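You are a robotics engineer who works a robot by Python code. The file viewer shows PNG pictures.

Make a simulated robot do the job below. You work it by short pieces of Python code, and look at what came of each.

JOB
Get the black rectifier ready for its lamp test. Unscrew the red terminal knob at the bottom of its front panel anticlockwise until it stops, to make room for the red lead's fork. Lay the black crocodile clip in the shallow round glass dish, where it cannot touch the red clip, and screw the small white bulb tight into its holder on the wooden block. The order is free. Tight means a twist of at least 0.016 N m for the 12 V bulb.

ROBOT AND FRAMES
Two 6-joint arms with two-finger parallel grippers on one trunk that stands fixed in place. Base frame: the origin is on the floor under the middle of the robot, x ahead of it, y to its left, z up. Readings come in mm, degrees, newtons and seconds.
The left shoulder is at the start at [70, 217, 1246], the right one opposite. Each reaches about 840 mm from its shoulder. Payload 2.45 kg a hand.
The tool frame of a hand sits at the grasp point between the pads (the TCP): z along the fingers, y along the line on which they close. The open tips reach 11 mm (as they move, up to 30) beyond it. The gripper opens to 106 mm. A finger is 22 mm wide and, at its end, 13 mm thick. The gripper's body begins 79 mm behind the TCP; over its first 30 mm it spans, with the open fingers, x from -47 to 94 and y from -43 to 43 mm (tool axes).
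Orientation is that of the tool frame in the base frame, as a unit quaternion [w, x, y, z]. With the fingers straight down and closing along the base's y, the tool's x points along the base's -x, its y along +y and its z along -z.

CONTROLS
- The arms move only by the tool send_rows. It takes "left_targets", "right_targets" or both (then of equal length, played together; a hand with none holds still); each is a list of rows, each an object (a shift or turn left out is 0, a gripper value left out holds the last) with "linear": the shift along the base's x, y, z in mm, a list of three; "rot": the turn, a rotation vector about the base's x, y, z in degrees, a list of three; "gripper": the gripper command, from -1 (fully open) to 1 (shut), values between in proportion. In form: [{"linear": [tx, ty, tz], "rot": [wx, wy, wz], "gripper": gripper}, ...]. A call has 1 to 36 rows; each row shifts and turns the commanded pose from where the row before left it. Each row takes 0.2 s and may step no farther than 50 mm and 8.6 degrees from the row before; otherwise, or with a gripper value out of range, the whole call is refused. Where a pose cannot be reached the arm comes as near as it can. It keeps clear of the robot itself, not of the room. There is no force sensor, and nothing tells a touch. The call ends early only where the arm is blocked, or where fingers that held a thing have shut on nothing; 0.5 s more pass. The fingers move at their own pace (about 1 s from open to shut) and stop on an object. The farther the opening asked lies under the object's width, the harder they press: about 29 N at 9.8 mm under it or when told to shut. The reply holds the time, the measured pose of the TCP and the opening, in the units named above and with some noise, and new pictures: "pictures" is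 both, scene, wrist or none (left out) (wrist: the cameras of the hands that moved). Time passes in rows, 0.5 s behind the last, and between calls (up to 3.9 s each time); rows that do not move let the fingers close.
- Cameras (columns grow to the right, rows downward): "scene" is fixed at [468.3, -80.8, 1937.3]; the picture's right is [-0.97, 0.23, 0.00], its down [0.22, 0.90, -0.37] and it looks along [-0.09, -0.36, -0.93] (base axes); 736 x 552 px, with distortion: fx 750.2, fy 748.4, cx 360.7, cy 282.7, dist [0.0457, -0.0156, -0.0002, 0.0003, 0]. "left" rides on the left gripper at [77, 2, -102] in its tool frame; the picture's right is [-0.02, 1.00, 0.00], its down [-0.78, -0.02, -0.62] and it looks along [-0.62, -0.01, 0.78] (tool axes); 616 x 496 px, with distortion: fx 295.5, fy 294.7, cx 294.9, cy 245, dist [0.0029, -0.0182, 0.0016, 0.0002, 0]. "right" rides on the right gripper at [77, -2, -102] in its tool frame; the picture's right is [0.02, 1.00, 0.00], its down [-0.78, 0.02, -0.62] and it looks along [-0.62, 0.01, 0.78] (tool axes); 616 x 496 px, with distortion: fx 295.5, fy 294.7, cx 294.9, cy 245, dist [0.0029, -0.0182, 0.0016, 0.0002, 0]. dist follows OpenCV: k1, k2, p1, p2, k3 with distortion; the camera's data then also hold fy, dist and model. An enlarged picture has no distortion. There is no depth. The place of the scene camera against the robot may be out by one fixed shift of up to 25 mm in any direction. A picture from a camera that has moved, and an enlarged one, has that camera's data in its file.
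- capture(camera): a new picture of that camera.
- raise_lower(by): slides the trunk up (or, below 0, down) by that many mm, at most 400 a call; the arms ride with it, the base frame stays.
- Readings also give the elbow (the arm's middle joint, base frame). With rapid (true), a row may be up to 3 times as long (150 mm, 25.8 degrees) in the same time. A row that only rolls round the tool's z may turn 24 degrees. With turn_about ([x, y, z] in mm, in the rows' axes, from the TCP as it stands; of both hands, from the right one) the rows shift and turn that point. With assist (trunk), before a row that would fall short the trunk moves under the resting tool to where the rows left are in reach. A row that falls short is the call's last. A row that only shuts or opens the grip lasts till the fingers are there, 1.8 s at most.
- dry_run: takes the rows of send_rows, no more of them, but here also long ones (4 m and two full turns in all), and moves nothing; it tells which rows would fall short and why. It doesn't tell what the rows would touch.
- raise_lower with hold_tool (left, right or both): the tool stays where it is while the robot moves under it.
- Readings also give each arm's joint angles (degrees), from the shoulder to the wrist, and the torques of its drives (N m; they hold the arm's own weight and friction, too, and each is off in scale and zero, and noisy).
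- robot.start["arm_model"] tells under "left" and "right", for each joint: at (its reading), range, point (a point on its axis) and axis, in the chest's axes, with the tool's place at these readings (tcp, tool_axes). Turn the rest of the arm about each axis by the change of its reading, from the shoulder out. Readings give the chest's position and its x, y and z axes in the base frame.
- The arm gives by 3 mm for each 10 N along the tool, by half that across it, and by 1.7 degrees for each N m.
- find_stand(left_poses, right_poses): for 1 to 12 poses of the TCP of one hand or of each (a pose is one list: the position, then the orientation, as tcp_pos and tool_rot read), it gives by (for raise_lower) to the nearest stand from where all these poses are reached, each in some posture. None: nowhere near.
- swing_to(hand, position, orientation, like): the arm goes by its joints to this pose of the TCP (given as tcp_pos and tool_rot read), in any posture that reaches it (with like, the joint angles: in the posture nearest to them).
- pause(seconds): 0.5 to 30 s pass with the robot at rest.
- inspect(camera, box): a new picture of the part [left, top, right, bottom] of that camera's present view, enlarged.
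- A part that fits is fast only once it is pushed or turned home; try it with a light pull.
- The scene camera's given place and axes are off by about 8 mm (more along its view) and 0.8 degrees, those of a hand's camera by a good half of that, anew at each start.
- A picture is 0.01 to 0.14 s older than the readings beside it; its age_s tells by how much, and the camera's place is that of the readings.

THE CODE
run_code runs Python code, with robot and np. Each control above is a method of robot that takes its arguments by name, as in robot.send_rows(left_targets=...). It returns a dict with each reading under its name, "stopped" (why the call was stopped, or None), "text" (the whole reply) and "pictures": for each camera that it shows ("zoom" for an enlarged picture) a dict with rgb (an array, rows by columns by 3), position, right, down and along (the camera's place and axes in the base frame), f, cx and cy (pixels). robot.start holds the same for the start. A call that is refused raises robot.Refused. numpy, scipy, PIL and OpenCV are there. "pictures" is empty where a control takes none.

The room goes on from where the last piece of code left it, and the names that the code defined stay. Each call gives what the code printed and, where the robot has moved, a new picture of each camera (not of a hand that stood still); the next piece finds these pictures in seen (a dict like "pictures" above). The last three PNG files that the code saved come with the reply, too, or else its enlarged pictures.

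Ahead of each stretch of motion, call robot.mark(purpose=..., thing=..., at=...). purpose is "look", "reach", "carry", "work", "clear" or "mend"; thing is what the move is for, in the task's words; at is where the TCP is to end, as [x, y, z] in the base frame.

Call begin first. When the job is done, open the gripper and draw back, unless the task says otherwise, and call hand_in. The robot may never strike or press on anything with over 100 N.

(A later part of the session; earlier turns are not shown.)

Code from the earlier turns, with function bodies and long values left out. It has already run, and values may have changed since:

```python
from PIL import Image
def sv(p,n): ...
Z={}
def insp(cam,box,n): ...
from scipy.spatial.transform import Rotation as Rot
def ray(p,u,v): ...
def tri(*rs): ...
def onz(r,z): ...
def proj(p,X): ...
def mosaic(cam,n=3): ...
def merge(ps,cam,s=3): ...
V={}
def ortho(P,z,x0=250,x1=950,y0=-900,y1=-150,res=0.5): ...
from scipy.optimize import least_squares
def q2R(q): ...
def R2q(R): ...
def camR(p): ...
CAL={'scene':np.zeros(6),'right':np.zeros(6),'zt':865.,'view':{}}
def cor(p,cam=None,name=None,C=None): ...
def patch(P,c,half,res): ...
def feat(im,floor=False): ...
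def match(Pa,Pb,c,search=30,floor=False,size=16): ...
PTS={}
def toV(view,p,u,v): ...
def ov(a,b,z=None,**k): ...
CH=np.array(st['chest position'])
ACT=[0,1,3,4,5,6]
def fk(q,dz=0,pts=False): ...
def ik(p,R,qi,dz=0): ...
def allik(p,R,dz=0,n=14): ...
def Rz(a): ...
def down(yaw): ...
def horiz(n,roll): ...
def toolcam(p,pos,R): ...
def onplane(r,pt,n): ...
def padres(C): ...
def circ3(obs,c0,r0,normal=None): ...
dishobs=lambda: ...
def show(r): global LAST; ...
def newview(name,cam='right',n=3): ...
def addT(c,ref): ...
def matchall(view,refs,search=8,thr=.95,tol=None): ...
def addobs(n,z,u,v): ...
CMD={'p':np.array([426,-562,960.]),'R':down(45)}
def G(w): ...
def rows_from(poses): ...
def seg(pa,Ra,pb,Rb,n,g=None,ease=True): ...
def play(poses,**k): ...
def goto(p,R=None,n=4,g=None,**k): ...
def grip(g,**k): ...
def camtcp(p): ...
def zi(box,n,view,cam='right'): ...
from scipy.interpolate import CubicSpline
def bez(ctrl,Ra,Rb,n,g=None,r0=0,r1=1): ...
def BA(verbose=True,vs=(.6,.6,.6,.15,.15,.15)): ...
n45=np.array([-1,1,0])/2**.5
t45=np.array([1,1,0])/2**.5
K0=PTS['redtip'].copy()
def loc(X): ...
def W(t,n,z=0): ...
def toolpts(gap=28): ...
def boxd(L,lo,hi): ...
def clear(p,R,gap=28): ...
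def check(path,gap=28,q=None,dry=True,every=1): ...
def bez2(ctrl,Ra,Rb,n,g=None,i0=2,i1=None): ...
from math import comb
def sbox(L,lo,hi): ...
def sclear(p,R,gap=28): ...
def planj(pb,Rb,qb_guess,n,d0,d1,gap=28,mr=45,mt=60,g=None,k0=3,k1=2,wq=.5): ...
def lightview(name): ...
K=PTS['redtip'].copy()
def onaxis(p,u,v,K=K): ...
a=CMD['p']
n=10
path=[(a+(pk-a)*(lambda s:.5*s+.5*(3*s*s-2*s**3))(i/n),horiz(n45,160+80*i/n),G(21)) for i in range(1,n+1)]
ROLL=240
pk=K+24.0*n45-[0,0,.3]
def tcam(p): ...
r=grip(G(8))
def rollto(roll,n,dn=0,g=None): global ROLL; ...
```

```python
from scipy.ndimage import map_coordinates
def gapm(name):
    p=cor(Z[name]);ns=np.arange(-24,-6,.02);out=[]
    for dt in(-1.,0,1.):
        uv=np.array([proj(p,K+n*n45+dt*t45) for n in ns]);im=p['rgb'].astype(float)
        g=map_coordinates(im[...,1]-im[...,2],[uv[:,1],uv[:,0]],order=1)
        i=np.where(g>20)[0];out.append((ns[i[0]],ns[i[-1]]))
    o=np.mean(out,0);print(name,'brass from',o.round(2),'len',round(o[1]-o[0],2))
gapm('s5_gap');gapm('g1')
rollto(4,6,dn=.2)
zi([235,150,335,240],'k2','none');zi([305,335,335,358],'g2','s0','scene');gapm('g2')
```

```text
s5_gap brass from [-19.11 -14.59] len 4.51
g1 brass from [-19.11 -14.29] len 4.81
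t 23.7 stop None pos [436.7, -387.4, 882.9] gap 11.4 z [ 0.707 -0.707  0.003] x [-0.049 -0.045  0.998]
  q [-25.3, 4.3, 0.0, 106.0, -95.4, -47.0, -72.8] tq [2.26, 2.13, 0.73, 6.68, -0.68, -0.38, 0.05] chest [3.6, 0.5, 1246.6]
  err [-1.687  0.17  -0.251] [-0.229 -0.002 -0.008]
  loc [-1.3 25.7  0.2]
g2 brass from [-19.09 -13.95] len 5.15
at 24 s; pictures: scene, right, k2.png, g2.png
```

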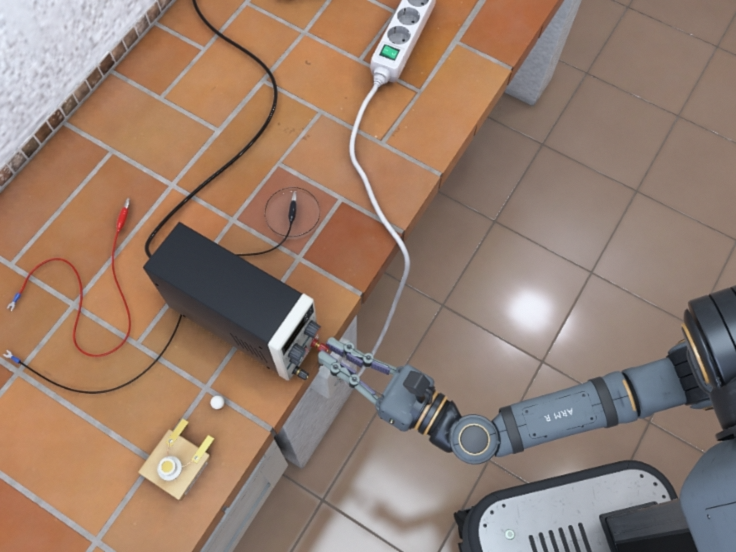

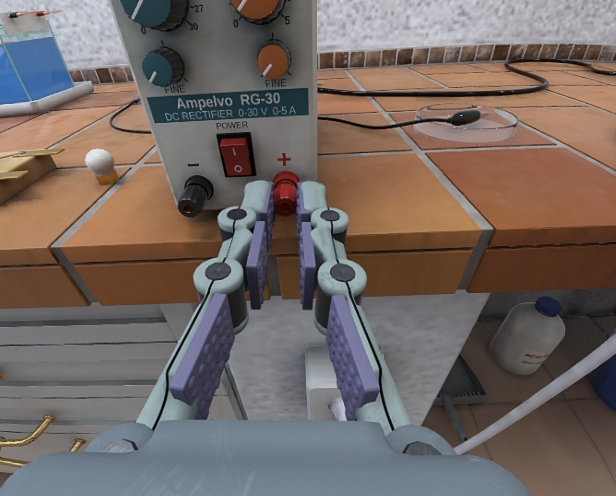

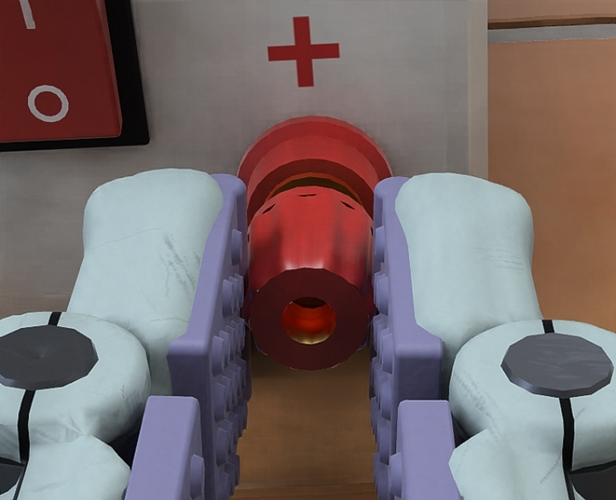

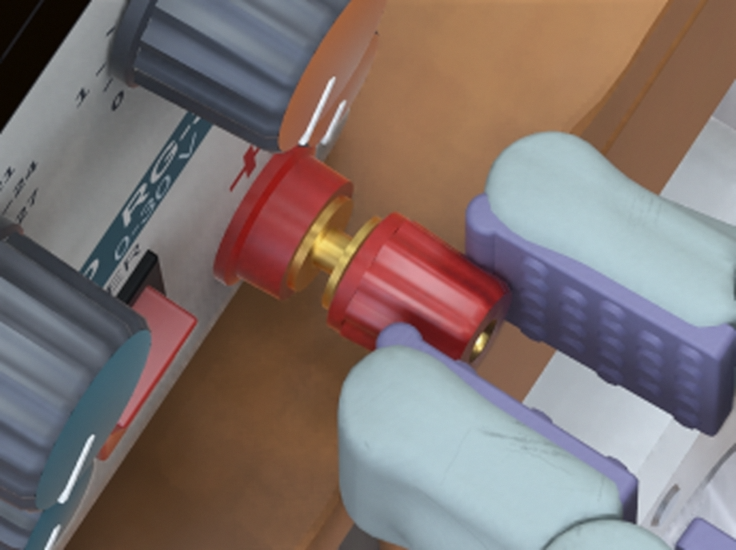

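```python
lightview('r8');zi([65,135,135,195],'r8_bulb','r8');zi([400,85,530,165],'r8_dish','r8')
rollto(-86,5,dn=.3)
zi([235,150,335,240],'k3','none');zi([305,335,335,358],'g3','s0','scene');gapm('g3')
Image.fromarray(np.hstack([Z['r8_bulb']['rgb'],Z['r8_dish']['rgb']])).save('two.png')
```

```text
r8 tcp from cam [ 439.045 -387.801  884.666] cmd [ 438.387 -387.57   883.151]
t 25.6 stop None pos [436.4, -387.3, 883.0] gap 11.4 z [ 0.708 -0.707  0.001] x [0.705 0.706 0.072]
  q [-25.3, 4.2, 0.0, 106.1, -95.1, -47.0, -162.9] tq [3.58, 1.94, 0.69, 7.19, -0.9, -0.12, 0.17] chest [3.1, -0.1, 1245.8]
  err [-1.775  0.058 -0.151] [ 0.052 -0.104  0.033]
  loc [-1.4 26.   0.3]
g3 brass from [-19.09 -13.7 ] len 5.39
at 26 s; pictures: scene, right, k3.png, g3.png, two.png
```

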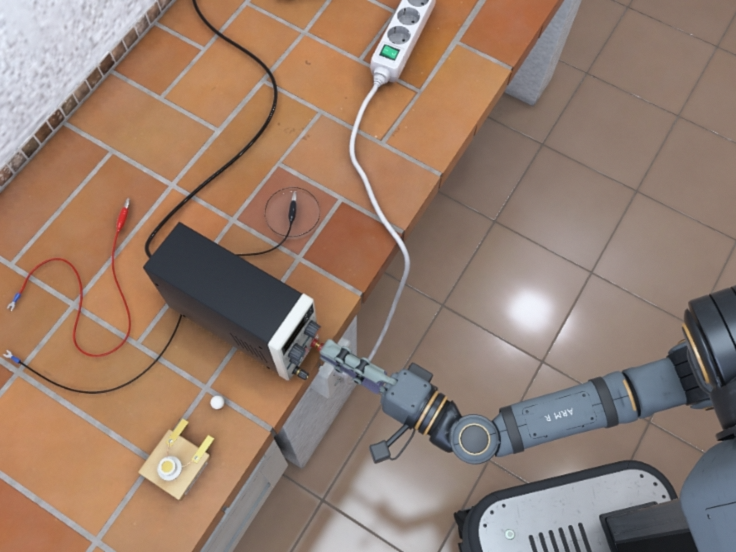

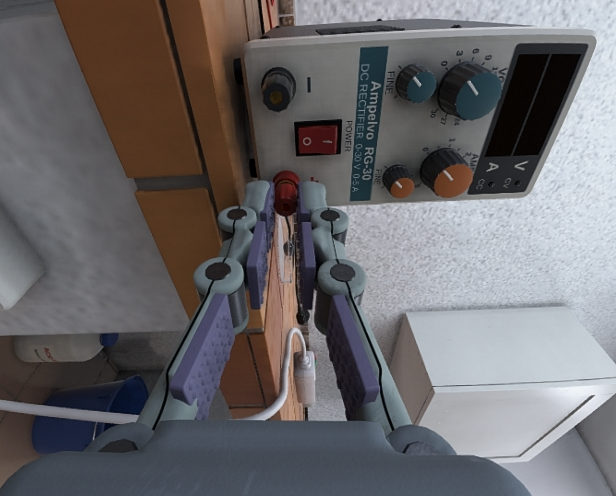

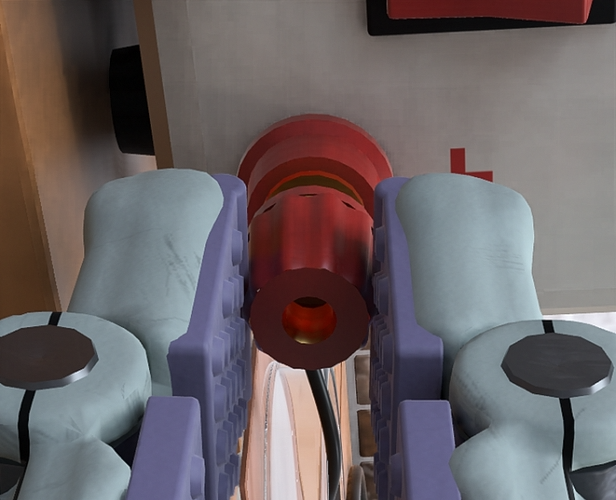

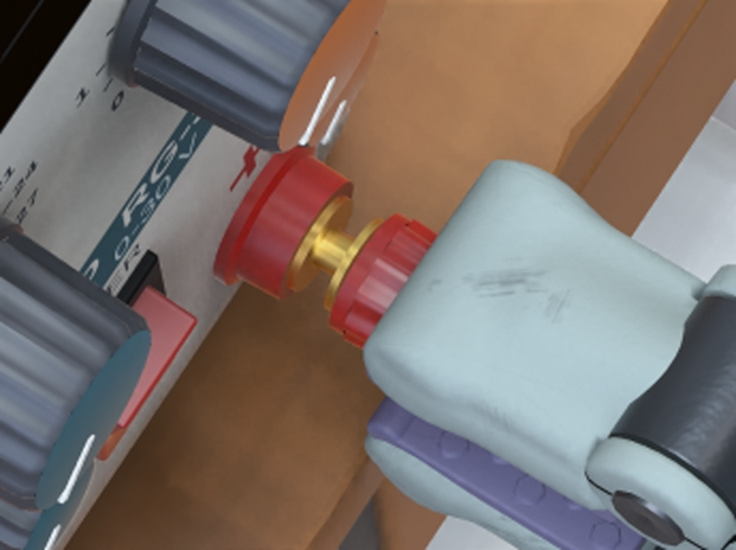

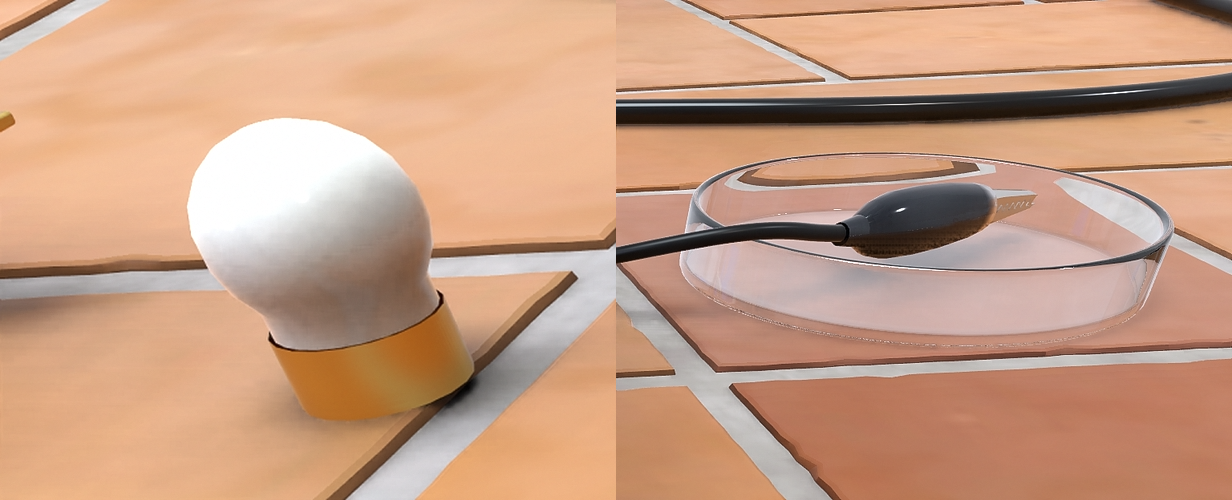

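```python
robot.mark(purpose='work',thing='red terminal knob',at=[float(x) for x in CMD['p'].round(1)])
def rewind(to=240):
    global ROLL
    a=CMD['p'];n=int(np.ceil((to-ROLL)/23.5))
    play([(a,CMD['R'],G(18))]+[(a,horiz(n45,ROLL+(to-ROLL)*i/n),None) for i in range(1,n+1)]);ROLL=to
rewind()
r=grip(G(8))
zi([235,150,335,240],'k4','none');zi([305,335,335,358],'g4','s0','scene');gapm('g4')
if r['right_finger_gap']>9 and not r['stopped']:
    rollto(114,6,dn=.2)
    zi([235,150,335,240],'k5','none');zi([305,335,335,358],'g5','s0','scene');gapm('g5')
    Image.fromarray(np.hstack([Z['k4']['rgb'],Z['k5']['rgb']])).save('two.png')
```

```text
t 29.4 stop None pos [436.6, -387.0, 882.4] gap 18.1 z [ 0.707 -0.707 -0.002] x [ 0.613  0.614 -0.498]
  q [-25.3, 4.1, 0.0, 106.0, -95.0, -47.0, 163.0] tq [3.66, 2.76, 0.73, 8.38, -1.2, -0.16, 0.16] chest [3.1, -0.2, 1245.8]
  err [-1.575  0.358 -0.751] [ 0.189 -0.019 -0.012]
t 30.2 stop None pos [436.9, -386.9, 882.8] gap 11.5 z [ 0.707 -0.707 -0.002] x [ 0.613  0.614 -0.498]
  q [-25.3, 4.1, 0.0, 106.1, -95.0, -46.9, 162.9] tq [3.22, 2.12, 0.56, 7.48, -0.87, -0.26, 0.08] chest [3.2, -0.0, 1245.8]
g4 brass from [-19.09 -13.69] len 5.4
t 32.0 stop None pos [438.2, -388.0, 882.9] gap 11.5 z [ 0.709 -0.706  0.001] x [-0.645 -0.648 -0.406]
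  q [-25.4, 4.4, 0.0, 106.0, -95.2, -46.9, 37.2] tq [2.85, 1.84, 0.71, 6.95, -0.64, 0.08, 0.03] chest [2.7, -0.0, 1245.8]
  err [ 0.167 -0.784 -0.251] [-0.083  0.021  0.116]
  loc [-0.7 24.2  0.2]
g5 brass from [-19.11 -13.35] len 5.76
at 32 s; pictures: scene, right, k5.png, g5.png, two.png
```

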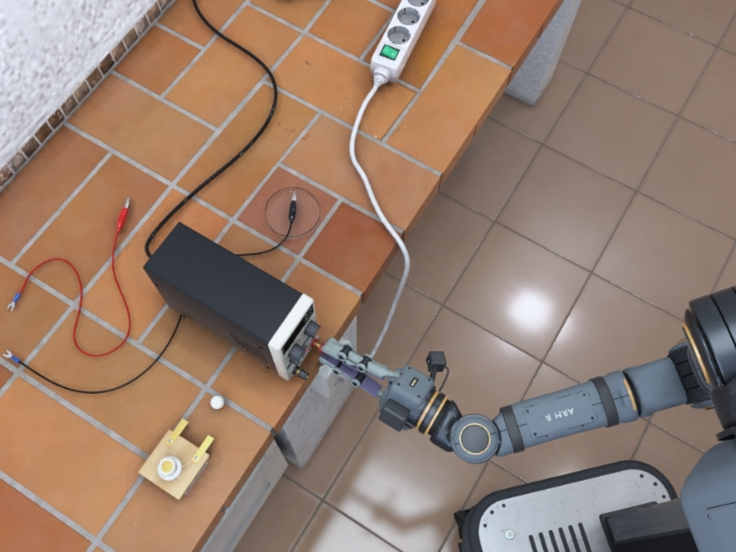

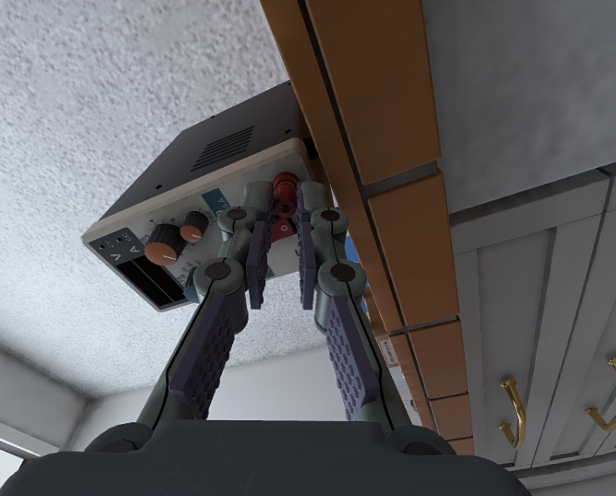

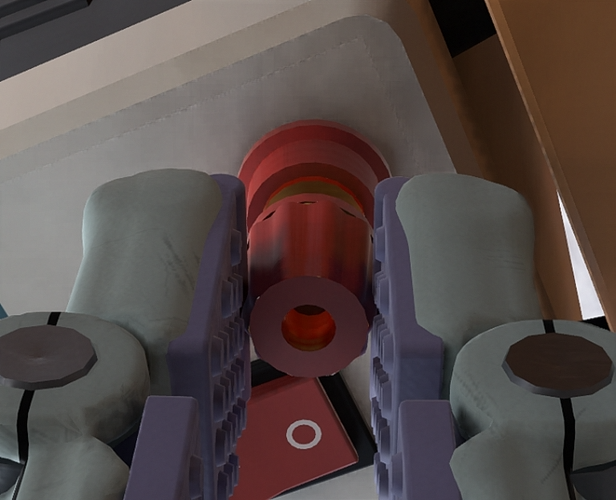

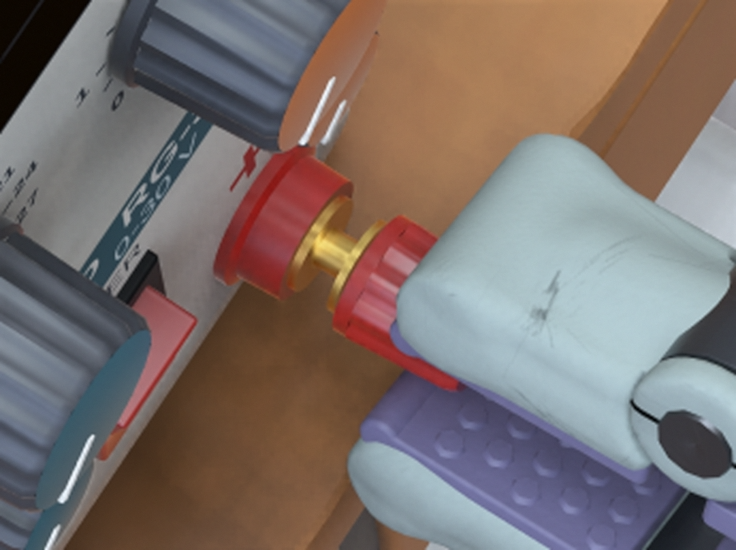

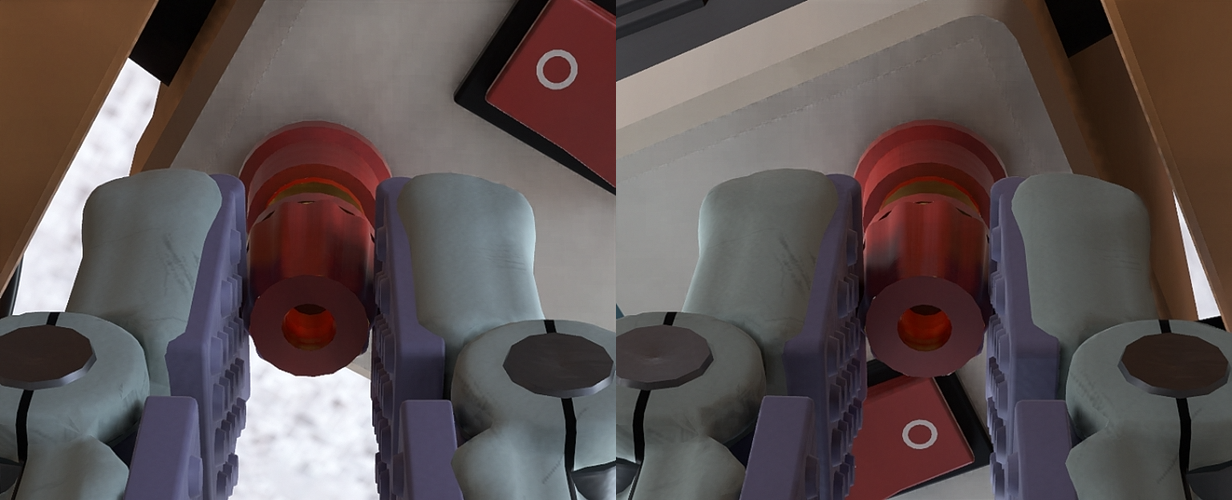

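```python
def gapm(name):
    p=cor(Z[name]);ns=np.arange(-24,-6,.02);out=[]
    for dt in(-1.,0,1.):
        uv=np.array([proj(p,K+n*n45+dt*t45) for n in ns]);im=p['rgb'].astype(float)
        g=map_coordinates(im[...,1]-im[...,2],[uv[:,1],uv[:,0]],order=1)
        i=np.where(g>20)[0];out.append((ns[i[0]],ns[i[-1]]))
    o=np.mean(out,0);print(name,'brass from',o.round(2),'len',round(o[1]-o[0],2));return o[1]-o[0]
gl=gapm('g5');KN=5
def unscrew(targets):
    global gl,KN
    for to in targets:
        d=ROLL-to;rollto(to,int(np.ceil(d/21)),dn=.25);KN+=1
        zi([235,150,335,240],'k%d'%KN,'none');zi([305,335,335,358],'g%d'%KN,'s0','scene');g=gapm('g%d'%KN)
        print('grew',g-gl,'expected',d/360);short=g-gl<d/360-.05;gl=g
        if short: print('STOP reached?');break
    Image.fromarray(np.hstack([Z['k%d'%(KN-1)]['rgb'],Z['k%d'%KN]['rgb']])).save('two.png')
unscrew([14,-86])
```

```text
g5 brass from [-19.11 -13.35] len 5.76
t 33.6 stop None pos [438.2, -387.1, 884.6] gap 11.5 z [ 0.709 -0.705  0.004] x [-0.175 -0.169  0.97 ]
  q [-25.4, 4.3, 0.0, 106.0, -95.6, -46.9, -62.3] tq [2.57, 2.48, 0.63, 6.54, -0.68, -0.12, -0.01] chest [3.0, 0.2, 1245.8]
  err [ 0.343 -0.06   1.449] [-0.121 -0.238  0.137]
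  loc [-0.  24.9  1.9]
g6 brass from [-19.11 -13.09] len 6.02
grew 0.2599999999999927 expected 0.2777777777777778
t 35.2 stop None pos [439.0, -387.9, 883.1] gap 11.5 z [ 0.705 -0.709  0.003] x [0.707 0.703 0.071]
  q [-25.3, 4.3, 0.0, 105.9, -95.2, -47.1, -162.7] tq [3.58, 3.07, 0.76, 7.82, -0.83, 0.06, 0.04] chest [2.7, 0.1, 1245.8]
  err [ 1.32  -1.037 -0.051] [-0.094 -0.158 -0.184]
  loc [-0.  23.7  0.4]
g7 brass from [-19.09 -13.1 ] len 5.99
grew -0.026666666666661953 expected 0.2777777777777778
STOP reached?
at 35 s; pictures: scene, right, k7.png, g7.png, two.png
```

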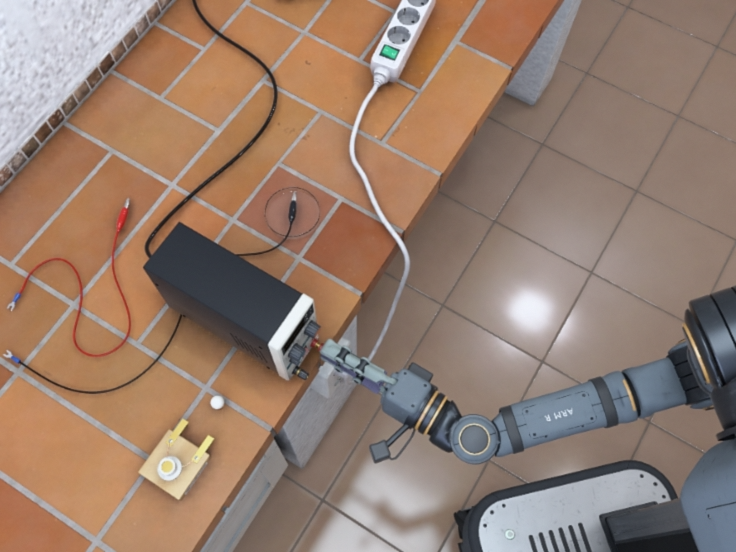

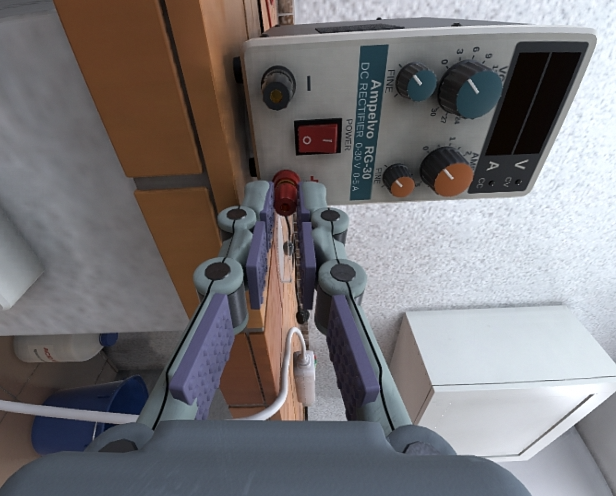

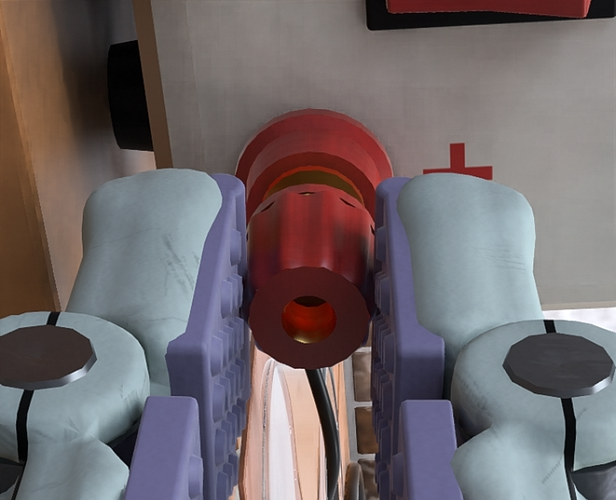

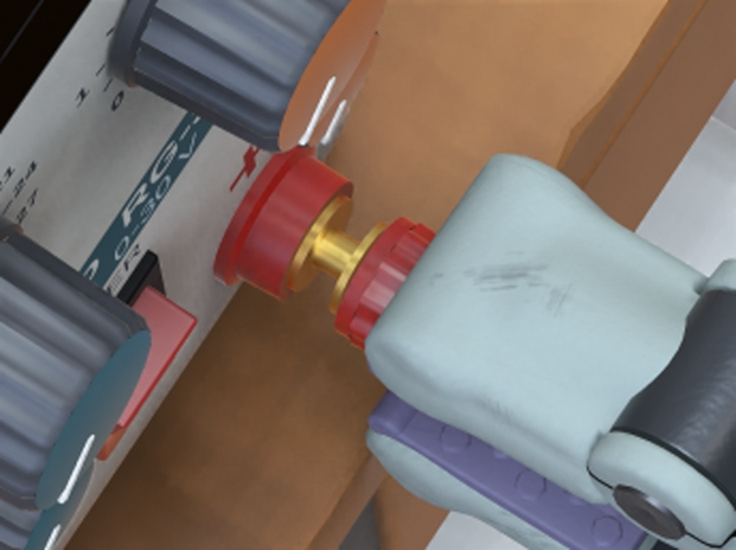

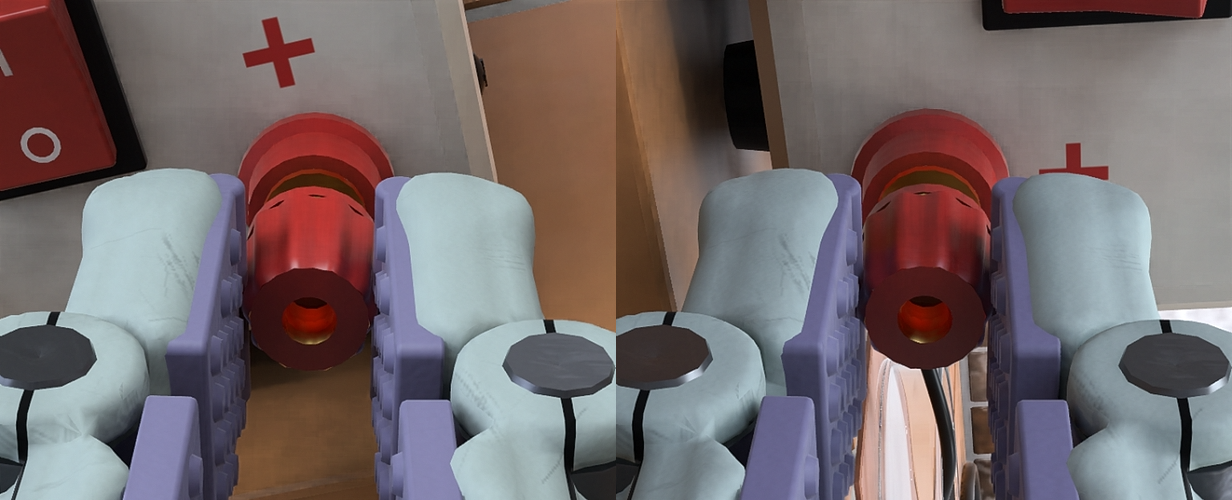

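```python
zt=CAL['zt'];B8=cor(Z['r8_bulb']);Bs=cor(Z['s_bulb2']);Sb=cor(Z['s_bulb']);Rb_=cor(Z['r_bulb'])
def sphere(obs,x0):
    rs=[ray(p,*uv) for p,uvs in obs for uv in uvs]
    s=least_squares(lambda x:[np.linalg.norm(np.cross(x[:3]-o,d))-x[3] for o,d in rs],x0);return s.x,s.fun.round(2)
bs=[(284,272),(366,190),(449,270),(366,353),(308,213),(425,213)]
print(sphere([(Bs,bs),(B8,[(188,205),(215,145),(285,118),(375,145),(425,205),(205,262)])],[628,-380,878,10]))
print('base bottom',circ3([(B8,[(310,413),(345,420),(400,413),(450,393),(474,370)]),(Bs,[(388,366),(430,350),(452,315),(355,358)])],[628,-380,zt],8))
print('base top',[tri(ray(B8,*uv),(np.array([628,-380,0.]),np.array([0,0,1.]))) for uv in((355,314),)])
print('holder rim',circ3([(Sb,[(252,373),(287,337),(322,373),(287,408)]),(Rb_,[(321,362),(354,336),(386,356),(353,382)])],[698,-292,896],11))
print('holder inner',circ3([(Sb,[(260,373),(287,346),(313.5,373),(287,400)]),(Rb_,[(329,361),(354,342),(378,357),(353,376)])],[698,-292,896],8))
print('flange',circ3([(Sb,[(244,382),(298,326),(352,381),(297,436)]),(Rb_,[(297,330),(345,294),(393,322),(310,352)])],[698,-292,883],17))
print('block',[(onz(ray(Sb,*uv),878.5).round(1),loc(onz(ray(Sb,*uv),878.5))) for uv in((155,398),(296,202),(483,323),(343,522))])
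print('strips',[loc(onz(ray(Sb,*uv),879.3)) for uv in((357,155),(381,171),(474,231),(499,247))],loc(PTS['holder']))
for x in (680,675,670,665):
    print(x,[ (q.round(0).tolist(),round(e,1)) for q,e in [ik(np.array([x,-287,z]),down(150),[60,10,0,35,8,-100,-156]) for z in(922,950)]])
```

```text
(array([ 622.032, -367.728,  876.543,    9.367]), array([-0.05, -0.08,  0.08, -0.01,  0.14, -0.05,  0.  ,  0.03,  0.01,
       -0.06,  0.03, -0.04]))
base bottom (array([ 621.997, -367.822,  860.421,    7.564]), np.float64(0.13832201676985))
base top [(array([ 628.946, -374.542,  865.002]), [5.5, 5.5])]
holder rim (array([ 697.934, -291.878,  896.332,   10.497]), np.float64(0.4307693097462373))
holder inner (array([ 698.109, -291.776,  896.084,    7.92 ]), np.float64(0.2656394550485528))
flange (array([ 698.145, -291.609,  881.068,   15.931]), np.float64(0.45936768127013217))
block [(array([ 740.7, -296.8,  878.5]), array([ 277.7, -125.2,   -4.2])), (array([ 692.1, -345.2,  878.5]), array([ 209.2, -125. ,   -4.2])), (array([ 642.6, -296.4,  878.5]), array([208.7, -55.5,  -4.2])), (array([ 691.4, -248.8,  878.5]), array([276.9, -56.4,  -4.2]))]
strips [array([ 188. , -117.7,   -3.4]), array([ 188.1, -108.6,   -3.4]), array([187.9, -73.8,  -3.4]), array([187.8, -64.6,  -3.4])] [251.2 -91.5  13.2]
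680 [([74.0, 6.0, 0.0, 11.0, 2.0, -85.0, -156.0], np.float64(0.8)), ([71.0, 7.0, 0.0, 23.0, 2.0, -93.0, -156.0], np.float64(0.0))]
675 [([68.0, 7.0, 0.0, 24.0, 3.0, -91.0, -156.0], np.float64(0.0)), ([67.0, 7.0, 0.0, 29.0, 3.0, -97.0, -156.0], np.float64(0.0))]
670 [([64.0, 7.0, 0.0, 30.0, 3.0, -94.0, -156.0], np.float64(0.0)), ([64.0, 7.0, 0.0, 34.0, 3.0, -99.0, -156.0], np.float64(0.0))]
665 [([61.0, 7.0, 0.0, 35.0, 3.0, -97.0, -156.0], np.float64(0.0)), ([62.0, 7.0, 0.0, 39.0, 3.0, -101.0, -156.0], np.float64(0.0))]
at 35 s; pictures: none, as the robot has not moved
```

```python
def Ry(a): return Rot.from_euler('y',a,degrees=True).as_matrix()
H0=np.array([698.1,-291.8,896.1]);BULB=np.array([622.,-367.8,875.2])
Rh=down(150)@Ry(9)
pgH=np.array([H0[0],H0[1],886.5])-Rh[:,2]*29.3
pre=pgH+[0,0,32]
def armclear(path):
    q=np.array(LAST['right_joint angles']);out=[]
    for p,R,g in path:
        q,e=ik(p,R,q);L=fk(q,pts=True)[2]
        X=np.array([L[3]+(L[5]-L[3])*s for s in np.linspace(0,1,12)])-K0
        out.append(round(float(sbox(np.stack([X@t45,X@n45,X[:,2]],1),[-18,-240,-25],[65,-10,139]).min())))
    print('forearm axis to rectifier',out)
path=planj(pre,Rh,[60,10,0,40,8,-90,-156],19,n45,None,gap=36,mr=45,mt=70,k0=2)
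path=[(p,R,G(36)) for p,R,_ in path]
check(path,gap=36);armclear(path)
SH=np.array([-25.5,14.1,0])
rest=[(pgH,Rh,None),(pgH+SH,Rh,None),(pgH+SH+[0,0,30],Rh,None),(BULB+[0,0,70],down(150),None),(BULB+[0,0,24],down(150),None),(BULB+[0,0,80],down(150),None),(H0+SH+[0,0,58],down(150),None),(H0+SH+[0,0,30],down(150),None)]
print(robot.dry_run(right_targets=rows_from(path+rest))['text']);check(path+rest,dry=False,every=19);armclear(path+rest)
```

```text
[ -25.    4.    0.  106.  -95.  -47. -163.] [  61.    6.    0.   39.   -1.  -93. -155.] 2.419907480730474e-13
0 [-2.5 43.3  1.9] [ -28.    1.  110.  -92.  -46. -165.] 0.0 [12.3, 22.7] 18 5.5
1 [ 3.  59.6  0.4] [ -31.   -2.  115.  -84.  -43. -170.] 0.0 [26.1, 40.7] 17 6.5
2 [18.2 73.6  3.2] [ -34.   -2.  119.  -79.  -37. -172.] 10.1 [37.0, 56.5] 21 7.8
3 [40.3 83.5 15.2] [ -36.   -2.  122.  -74.  -30. -172.] 22.0 [44.4, 68.7] 27 7.9
4 [63.4 86.5 33.2] [ -36.    0.  124.  -68.  -26. -172.] 31.0 [46.0, 77.5] 30 6.8
5 [84.7 81.4 50.1] [ -35.    5.  125.  -59.  -26. -172.] 39.4 [43.2, 81.6] 28 5.7
6 [104.3  69.7  61.5] [ -33.   20.  129.  -39.  -35. -172.] 48.4 [44.5, 79.5] 26 5.6
7 [122.8  54.6  68.4] [ -28.   28.  131.  -23.  -43. -172.] 55.4 [46.8, 74.7] 25 6.3
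8 [139.4  39.   73.7] [ -21.   30.  131.  -13.  -51. -172.] 61.6 [51.6, 70.8] 23 6.8
9 [153.7  24.4  79.4] [ -15.   29.  129.   -6.  -57. -172.] 66.2 [58.0, 70.4] 21 6.7
10 [165.9  11.1  85.3] [  -8.   25.  126.   -2.  -64. -172.] 68.4 [63.9, 72.9] 19 6.3
11 [177.   -1.7  89.4] [  -0.   20.  121.   -2.  -71. -172.] 67.9 [64.0, 75.7] 17 6.0
12 [188.  -14.9  90.3] [   9.   10.  113.   -8.  -77. -172.] 61.9 [67.8, 76.8] 17 6.5
13 [199.3 -28.5  88. ] [  20.    2.  102.  -16.  -83. -172.] 44.2 [71.9, 75.1] 18 7.6
14 [210.7 -42.2  84.3] [  29.    1.   92.  -16.  -90. -172.] 17.9 [79.9, 72.1] 18 8.9
15 [221.9 -55.   81.4] [  37.    2.   81.  -14.  -96. -169.] 0.0 [92.8, 70.1] 17 9.6
16 [232.4 -66.5  79.2] [  46.    3.   68.  -11.  -98. -163.] 0.0 [107.5, 69.0] 16 9.3
17 [241.7 -77.1  74.7] [  54.    4.   53.   -6.  -97. -158.] 0.0 [120.3, 66.1] 15 7.9
18 [250.  -87.1  64.7] [  61.    6.   39.   -1.  -93. -155.] 0.0 [128.2, 58.6] 16 6.7
right hand would fall short: row 3, 4, 5, 6, 7, 8, 9, 10, 11, 12, 13, 14, 15, 16, 17, 18, 19 (row 3: joint 6 at its end (1 is at the shoulder); short by 10.0 mm and 4.0 degrees; another posture of the arm reaches the last pose; with assist the robot looks for a place from which the rows are in reach)
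forearm axis to rectifier [270, 284, 295, 300, 296, 282, 253, 229, 210, 195, 183, 172, 160, 170, 174, 170, 166, 166, 164]
right hand would fall short: row 3, 4, 5, 6, 7, 8, 9, 10, 11, 12, 13, 14, 15, 16, 17, 18, 19, 20, 21, 22, 23, 24, 25, 26, 27 (row 3: joint 6 at its end (1 is at the shoulder); short by 10.0 mm and 4.0 degrees; another posture of the arm reaches the last pose; with assist the robot looks for a place from which the rows are in reach)
0 [-2.5 43.3  1.9] [ -28.    1.  110.  -92.  -46. -165.] 0.0 [12.5, 22.5] 18 5.5
19 [250.  -87.1  32.7] [  61.    5.   35.   -1.  -88. -155.] 0.0 [127.0, 26.6] 32 0.0
26 [243.1 -63.5  43.4] [  65.    6.   29.    2.  -94. -155.] 0.0 [124.4, 38.8] 28 0.0
forearm axis to rectifier [270, 284, 295, 300, 296, 282, 253, 229, 210, 195, 183, 172, 160, 170, 174, 170, 166, 166, 164, 150, 145, 157, 116, 86, 122, 173, 161]
at 35 s; pictures: scene
```

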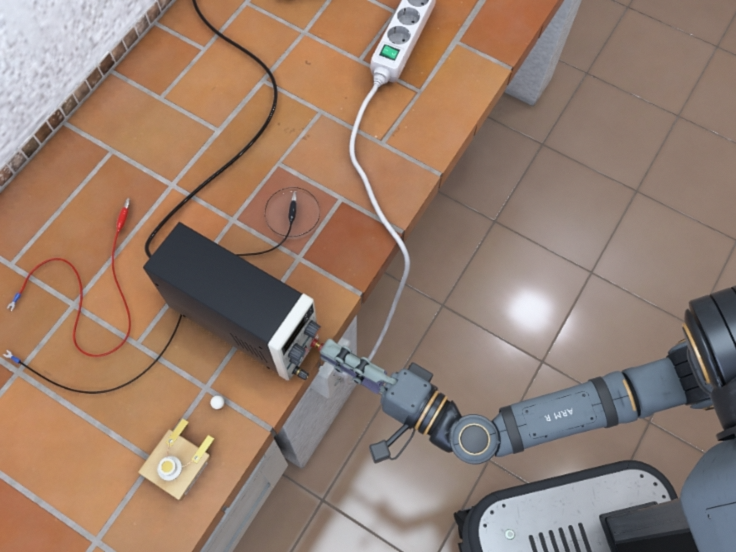

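```python
def planj(pb,Rb,qb_guess,n,d0,d1,gap=28,mr=45,mt=60,g=None,k0=3,k1=2,wq=.5):
    dz=LAST['chest position'][2]-CH[2]
    pa,Ra=CMD['p'],CMD['R'];qa,_=ik(pa,Ra,LAST['right_joint angles'],dz);qb,e=ik(pb,Rb,qb_guess,dz);print(qa.round(),qb.round(),e)
    m=6;S=np.arange(0,n+1)/n;S=.6*S+.4*(3*S*S-2*S**3)
    B=np.array([[comb(m,k)*s**k*(1-s)**(m-k) for k in range(m+1)] for s in S])
    ca=[c.min() for c in sclear(pa,Ra,gap)];cb=[c.min() for c in sclear(pb,Rb,gap)]
    def build(x):
        C=np.array([qa+(qb-qa)*k/m for k in range(m+1)]);C[1:m][:,ACT]+=x.reshape(m-1,6);return B@C
    def f(x):
        Q=build(x);F=[fk(q,dz) for q in Q];P=np.array([a for a,_ in F]);r=[]
        for i,(p,R) in enumerate(F):
            c=sclear(p,R,gap)
            for j,mm in enumerate((mr,mt)):
                r.append(2*np.maximum(0,min(mm,ca[j]+13*i,cb[j]+6*(n-i))-c[j]))
        r.append(wq*np.diff(Q,axis=0).ravel());r.append(.5*np.diff(P,axis=0).ravel());r.append(1.*np.diff(P,2,axis=0).ravel())
        r.append(np.concatenate([1.5*np.degrees(Rot.from_matrix(F[i+1][1]@F[i][1].T).as_rotvec()) for i in range(n)]))
        if d0 is not None: r.append(3*np.cross(P[1:k0+1]-pa,d0).ravel())
        if d1 is not None: r.append(3*np.cross(P[-k1-1:-1]-pb,d1).ravel())
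        r.append(3*np.maximum(0,Q[:,1]-72));r.append(3*np.maximum(0,min(-1,qa[1],qb[1])-Q[:,1]));r.append(3*np.maximum(0,-110-Q[:,5]));r.append(3*np.maximum(0,Q[:,5]+28))
        r.append(6*np.maximum(0,np.abs(Q[:,6])-165))
        return np.concatenate(r)
    s=least_squares(f,np.zeros((m-1)*6),max_nfev=40)
    return [(*fk(q,dz),g) for q in build(s.x)[1:-1]]+[(np.array(pb,float),Rb,g)]
path=planj(pre,Rh,[60,10,0,40,8,-90,-156],20,n45,None,gap=36,mr=42,mt=65,k0=2)
path=[(p,R,G(36) if i>=3 else None) for i,(p,R,_) in enumerate(path)]
check(path,gap=36)
print(robot.dry_run(right_targets=rows_from(path+rest))['text'])
```

```text
[ -25.    4.    0.  106.  -95.  -47. -163.] [  61.    6.    0.   39.   -1.  -93. -155.] 2.419907480730474e-13
0 [-0.9 43.2  0.1] [ -28.    2.  110.  -92.  -45. -160.] 0.0 [12.4, 22.4] 18 8.2
1 [ 1.  57.8  1. ] [ -31.    0.  115.  -86.  -42. -159.] 0.0 [25.0, 38.4] 15 8.4
2 [ 7.2 69.3  3.3] [ -34.   -1.  119.  -79.  -39. -159.] 0.0 [34.4, 51.7] 13 8.7
3 [17.9 77.9  7.6] [ -35.   -1.  123.  -70.  -37. -161.] 0.0 [41.1, 61.3] 14 9.0
4 [32.2 83.7 13.7] [ -36.   -1.  126.  -60.  -35. -162.] 0.0 [45.1, 66.8] 17 9.1
5 [48.3 86.2 21.1] [ -35.   -1.  128.  -51.  -34. -164.] 0.0 [46.1, 70.7] 18 8.9
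6 [65.1 85.1 28.8] [ -33.   -1.  129.  -42.  -35. -165.] 0.0 [43.9, 71.4] 19 8.3
7 [82.  80.4 36.3] [ -30.   -1.  130.  -34.  -37. -165.] 0.0 [41.3, 70.3] 19 7.3
8 [98.6 72.2 43.5] [ -26.   -1.  129.  -29.  -41. -165.] 0.0 [41.4, 68.0] 20 6.1
9 [114.6  61.1  50.7] [ -21.   -1.  128.  -25.  -47. -165.] 0.0 [44.3, 65.7] 21 4.9
10 [129.9  47.6  57.6] [ -14.   -1.  126.  -22.  -54. -165.] 0.0 [45.0, 64.7] 21 4.2
11 [144.4  32.7  63.6] [  -7.   -1.  123.  -20.  -62. -165.] 0.0 [49.2, 65.5] 22 4.5
12 [158.3  17.   68.1] [   0.   -0.  119.  -18.  -70. -165.] 0.0 [54.5, 66.5] 21 5.3
13 [172.1   1.3  70.8] [   9.    1.  113.  -16.  -79. -164.] 0.0 [62.8, 65.4] 21 6.4
14 [186.2 -14.3  72.2] [  17.    2.  106.  -14.  -87. -163.] 0.0 [72.1, 65.0] 21 7.4
15 [200.3 -29.9  73. ] [  27.    3.   96.  -11.  -93. -161.] 0.0 [83.7, 65.1] 21 7.9
16 [214.3 -45.7  73.7] [  36.    4.   83.   -8.  -98. -159.] 0.0 [92.0, 65.7] 21 7.8
17 [227.8 -61.3  73.5] [  45.    5.   69.   -5.  -99. -157.] 0.0 [103.8, 65.7] 21 7.0
18 [240.  -75.6  70.8] [  53.    5.   54.   -3.  -97. -156.] 0.0 [117.5, 63.8] 19 5.5
19 [250.  -87.1  64.7] [  61.    6.   39.   -1.  -93. -155.] 0.0 [128.2, 58.6] 16 3.5
every row is in reach
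every row is in reach
at 35 s; pictures: scene
```

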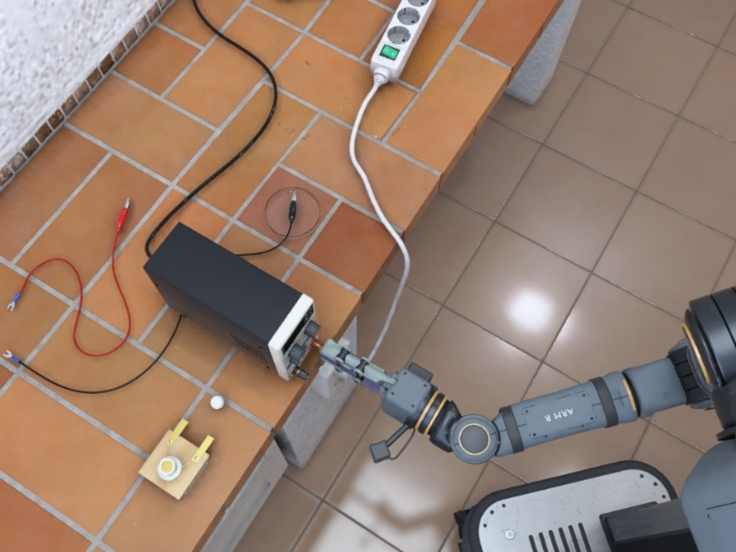

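```python
keep=CMD['p'].copy();CMD['p']=keep+11*n45
path=planj(pre,Rh,[60,10,0,40,8,-90,-156],22,n45,None,gap=36,mr=42,mt=65,k0=1)
path=[(CMD['p'],CMD['R'],None)]+[(p,R,G(36) if i>=2 else None) for i,(p,R,_) in enumerate(path)]
CMD['p']=keep
check(path,gap=36,every=2)
rows=rows_from(path);mx=max(np.linalg.norm(r['rot']) for r in rows);mc=min(min(clear(p,R,36)) for p,R,_ in path[2:]);print(mx,mc)
if mx<8.6 and mc>20 and robot.dry_run(right_targets=rows)['text'].startswith('every'):
    robot.mark(purpose='clear',thing='red terminal knob',at=[float(x) for x in keep.round(1)])
    grip(G(20))
    robot.mark(purpose='reach',thing='bulb holder on the wooden block',at=[float(x) for x in pgH.round(1)])
    play(path)
    zi([305,335,335,358],'g8','s0','scene');gapm('g8')
```

```text
[ -26.    2.    0.  107.  -97.  -46. -163.] [  61.    6.    0.   39.   -1.  -93. -155.] 2.419907480730474e-13
0 [-0.2 36.4  0.4] [ -26.    2.  107.  -97.  -46. -163.] 0.0 [7.4, 14.4] 11 0.0
2 [10.2 65.9 12.4] [ -33.    1.  112. -106.  -39. -151.] 0.0 [35.3, 42.5] 18 5.1
4 [44.7 77.1 41.4] [ -33.   -0.  113. -120.  -33. -139.] 0.0 [43.8, 62.9] 24 4.9
6 [83.4 66.4 65. ] [ -28.   -2.  112. -126.  -28. -133.] 0.0 [41.1, 73.8] 23 3.0
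8 [112.1  37.5  77.7] [ -21.   -2.  110. -115.  -26. -137.] 0.0 [43.1, 71.2] 21 5.3
10 [134.5   5.5  79.5] [ -13.   -3.  108.  -90.  -26. -148.] 0.0 [40.5, 64.8] 19 8.2
12 [156.7 -20.3  78. ] [  -6.   -3.  107.  -64.  -31. -158.] 0.0 [40.5, 67.1] 16 8.8
14 [177.8 -41.6  77.4] [   2.   -2.  105.  -44.  -43. -164.] 0.0 [45.5, 70.7] 14 8.4
16 [196.3 -59.5  75.9] [  14.   -1.  100.  -31.  -62. -165.] 0.0 [65.1, 67.9] 12 8.8
18 [214.7 -72.6  74.5] [  28.    1.   88.  -21.  -81. -163.] 0.0 [84.7, 64.8] 11 9.5
20 [234.4 -83.   74.6] [  45.    4.   68.  -11.  -93. -159.] 0.0 [108.8, 65.1] 11 9.1
22 [250.  -87.1  64.7] [  61.    6.   39.   -1.  -93. -155.] 0.0 [128.2, 58.6] 10 7.6
every row is in reach
9.484599590259586 35.3
at 35 s; pictures: scene
```

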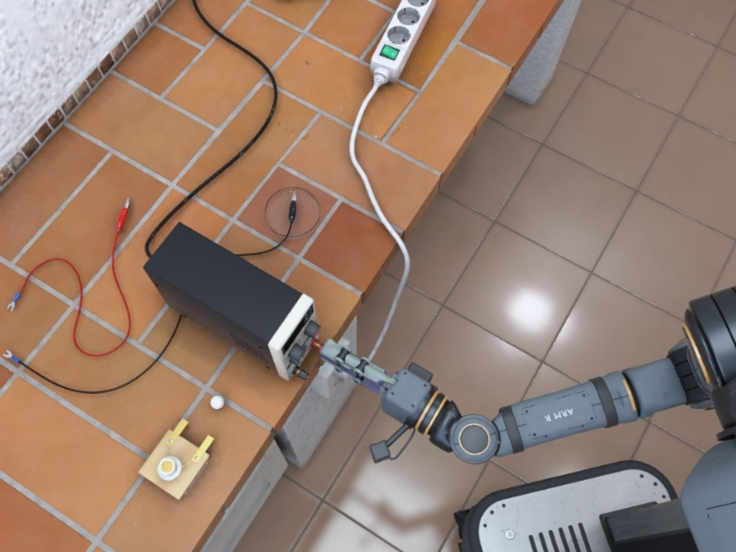

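```python
from scipy.spatial.transform import Slerp
def resample(poses,dmax=24.,amax=8.):
    P=np.array([p for p,_,_ in poses]);Rs=Rot.from_matrix([R for _,R,_ in poses])
    d=np.linalg.norm(np.diff(P,axis=0),axis=1)/dmax;a=np.degrees((Rs[1:]*Rs[:-1].inv()).magnitude())/amax
    s=np.r_[0,np.cumsum((d**4+a**4)**.25)];n=int(np.ceil(s[-1]));u=np.linspace(0,s[-1],n+1)[1:];u[-1]=s[-1]
    return [(p,R,None) for p,R in zip(CubicSpline(s,P)(u),Slerp(s,Rs)(u).as_matrix())]
path2=[path[0]]+[(p,R,G(36) if i>=2 else None) for i,(p,R,_) in enumerate(resample(path))]
rows=rows_from(path2);mx=max(np.linalg.norm(r['rot']) for r in rows);mc=min(min(clear(p,R,36)) for p,R,_ in path2[2:]);print(len(rows),mx,mc)
if mx<8.6 and mc>20 and robot.dry_run(right_targets=rows)['text'].startswith('every'):
    robot.mark(purpose='clear',thing='red terminal knob',at=[float(x) for x in keep.round(1)])
    grip(G(20))
    robot.mark(purpose='reach',thing='bulb holder on the wooden block',at=[float(x) for x in pgH.round(1)])
    play(path2)
    zi([305,335,335,358],'g8','s0','scene');gapm('g8')
```

```text
25 7.624472920371919 38.1
t 36.1 stop None pos [439.0, -387.8, 882.8] gap 20.0 z [ 0.705 -0.709  0.002] x [0.707 0.704 0.071]
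  q [-25.3, 4.3, 0.0, 106.0, -95.2, -47.1, -162.8] tq [3.77, 3.17, 0.66, 8.59, -1.07, -0.19, 0.09] chest [3.1, -0.1, 1245.8]
t 41.9 stop None pos [695.7, -291.4, 947.2] gap 35.9 z [ 0.133 -0.083 -0.988] x [ 0.856 -0.493  0.156]
  q [60.1, 5.9, 0.0, 42.0, -1.0, -93.8, -155.0] tq [20.8, 2.06, 0.68, 7.93, -0.22, 0.4, 0.1] chest [6.3, -1.1, 1246.2]
  err [ 1.569 -1.892 -0.239] [-0.274  0.167 -0.021]
g8 brass from [-19.09 -13.09] len 6.0
at 42 s; pictures: scene, right, g8.png
```

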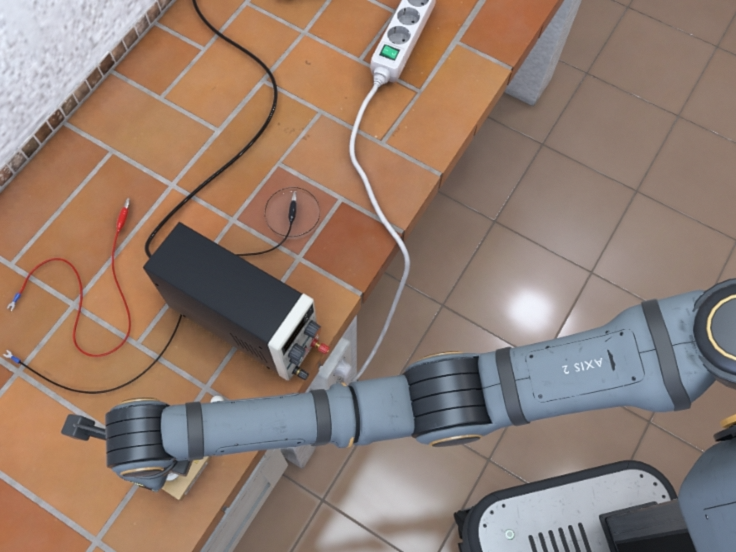

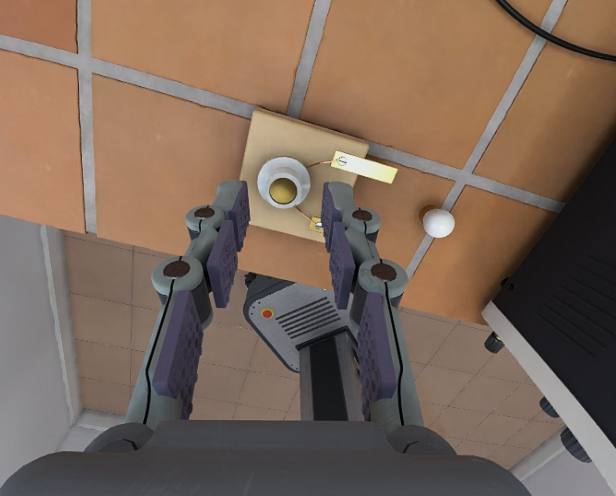

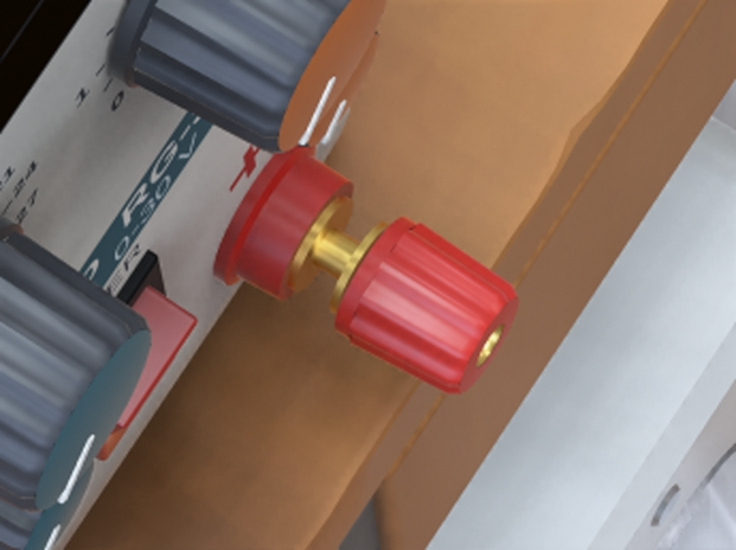

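```python
newview('r9')
r9c=cor(V['r9'])
for uv in ((543,25),(88,150),(180,88),(310,50),(500,110),(520,195)):
    addT(onz(ray(r9c,uv[0]*3,uv[1]*3),CAL['zt']),'r9')
matchall('r9',['s0','s1','r0'],search=5,tol=4.5)
zi([245,145,325,220],'r9_holder','r9');zi([400,190,470,250],'r9_bulb','r9');zi([225,95,415,250],'r9_block','r9');
```

```text
cam in tool [  76.776   -1.219 -100.341]
r9 T3 s1 [ 639. -395.] [-0.77  0.64] 0.989
r9 T4 s1 [ 810. -228.] [-0.45  0.68] 0.984
at 42 s; pictures: r9_holder.png, r9_bulb.png, r9_block.png
```

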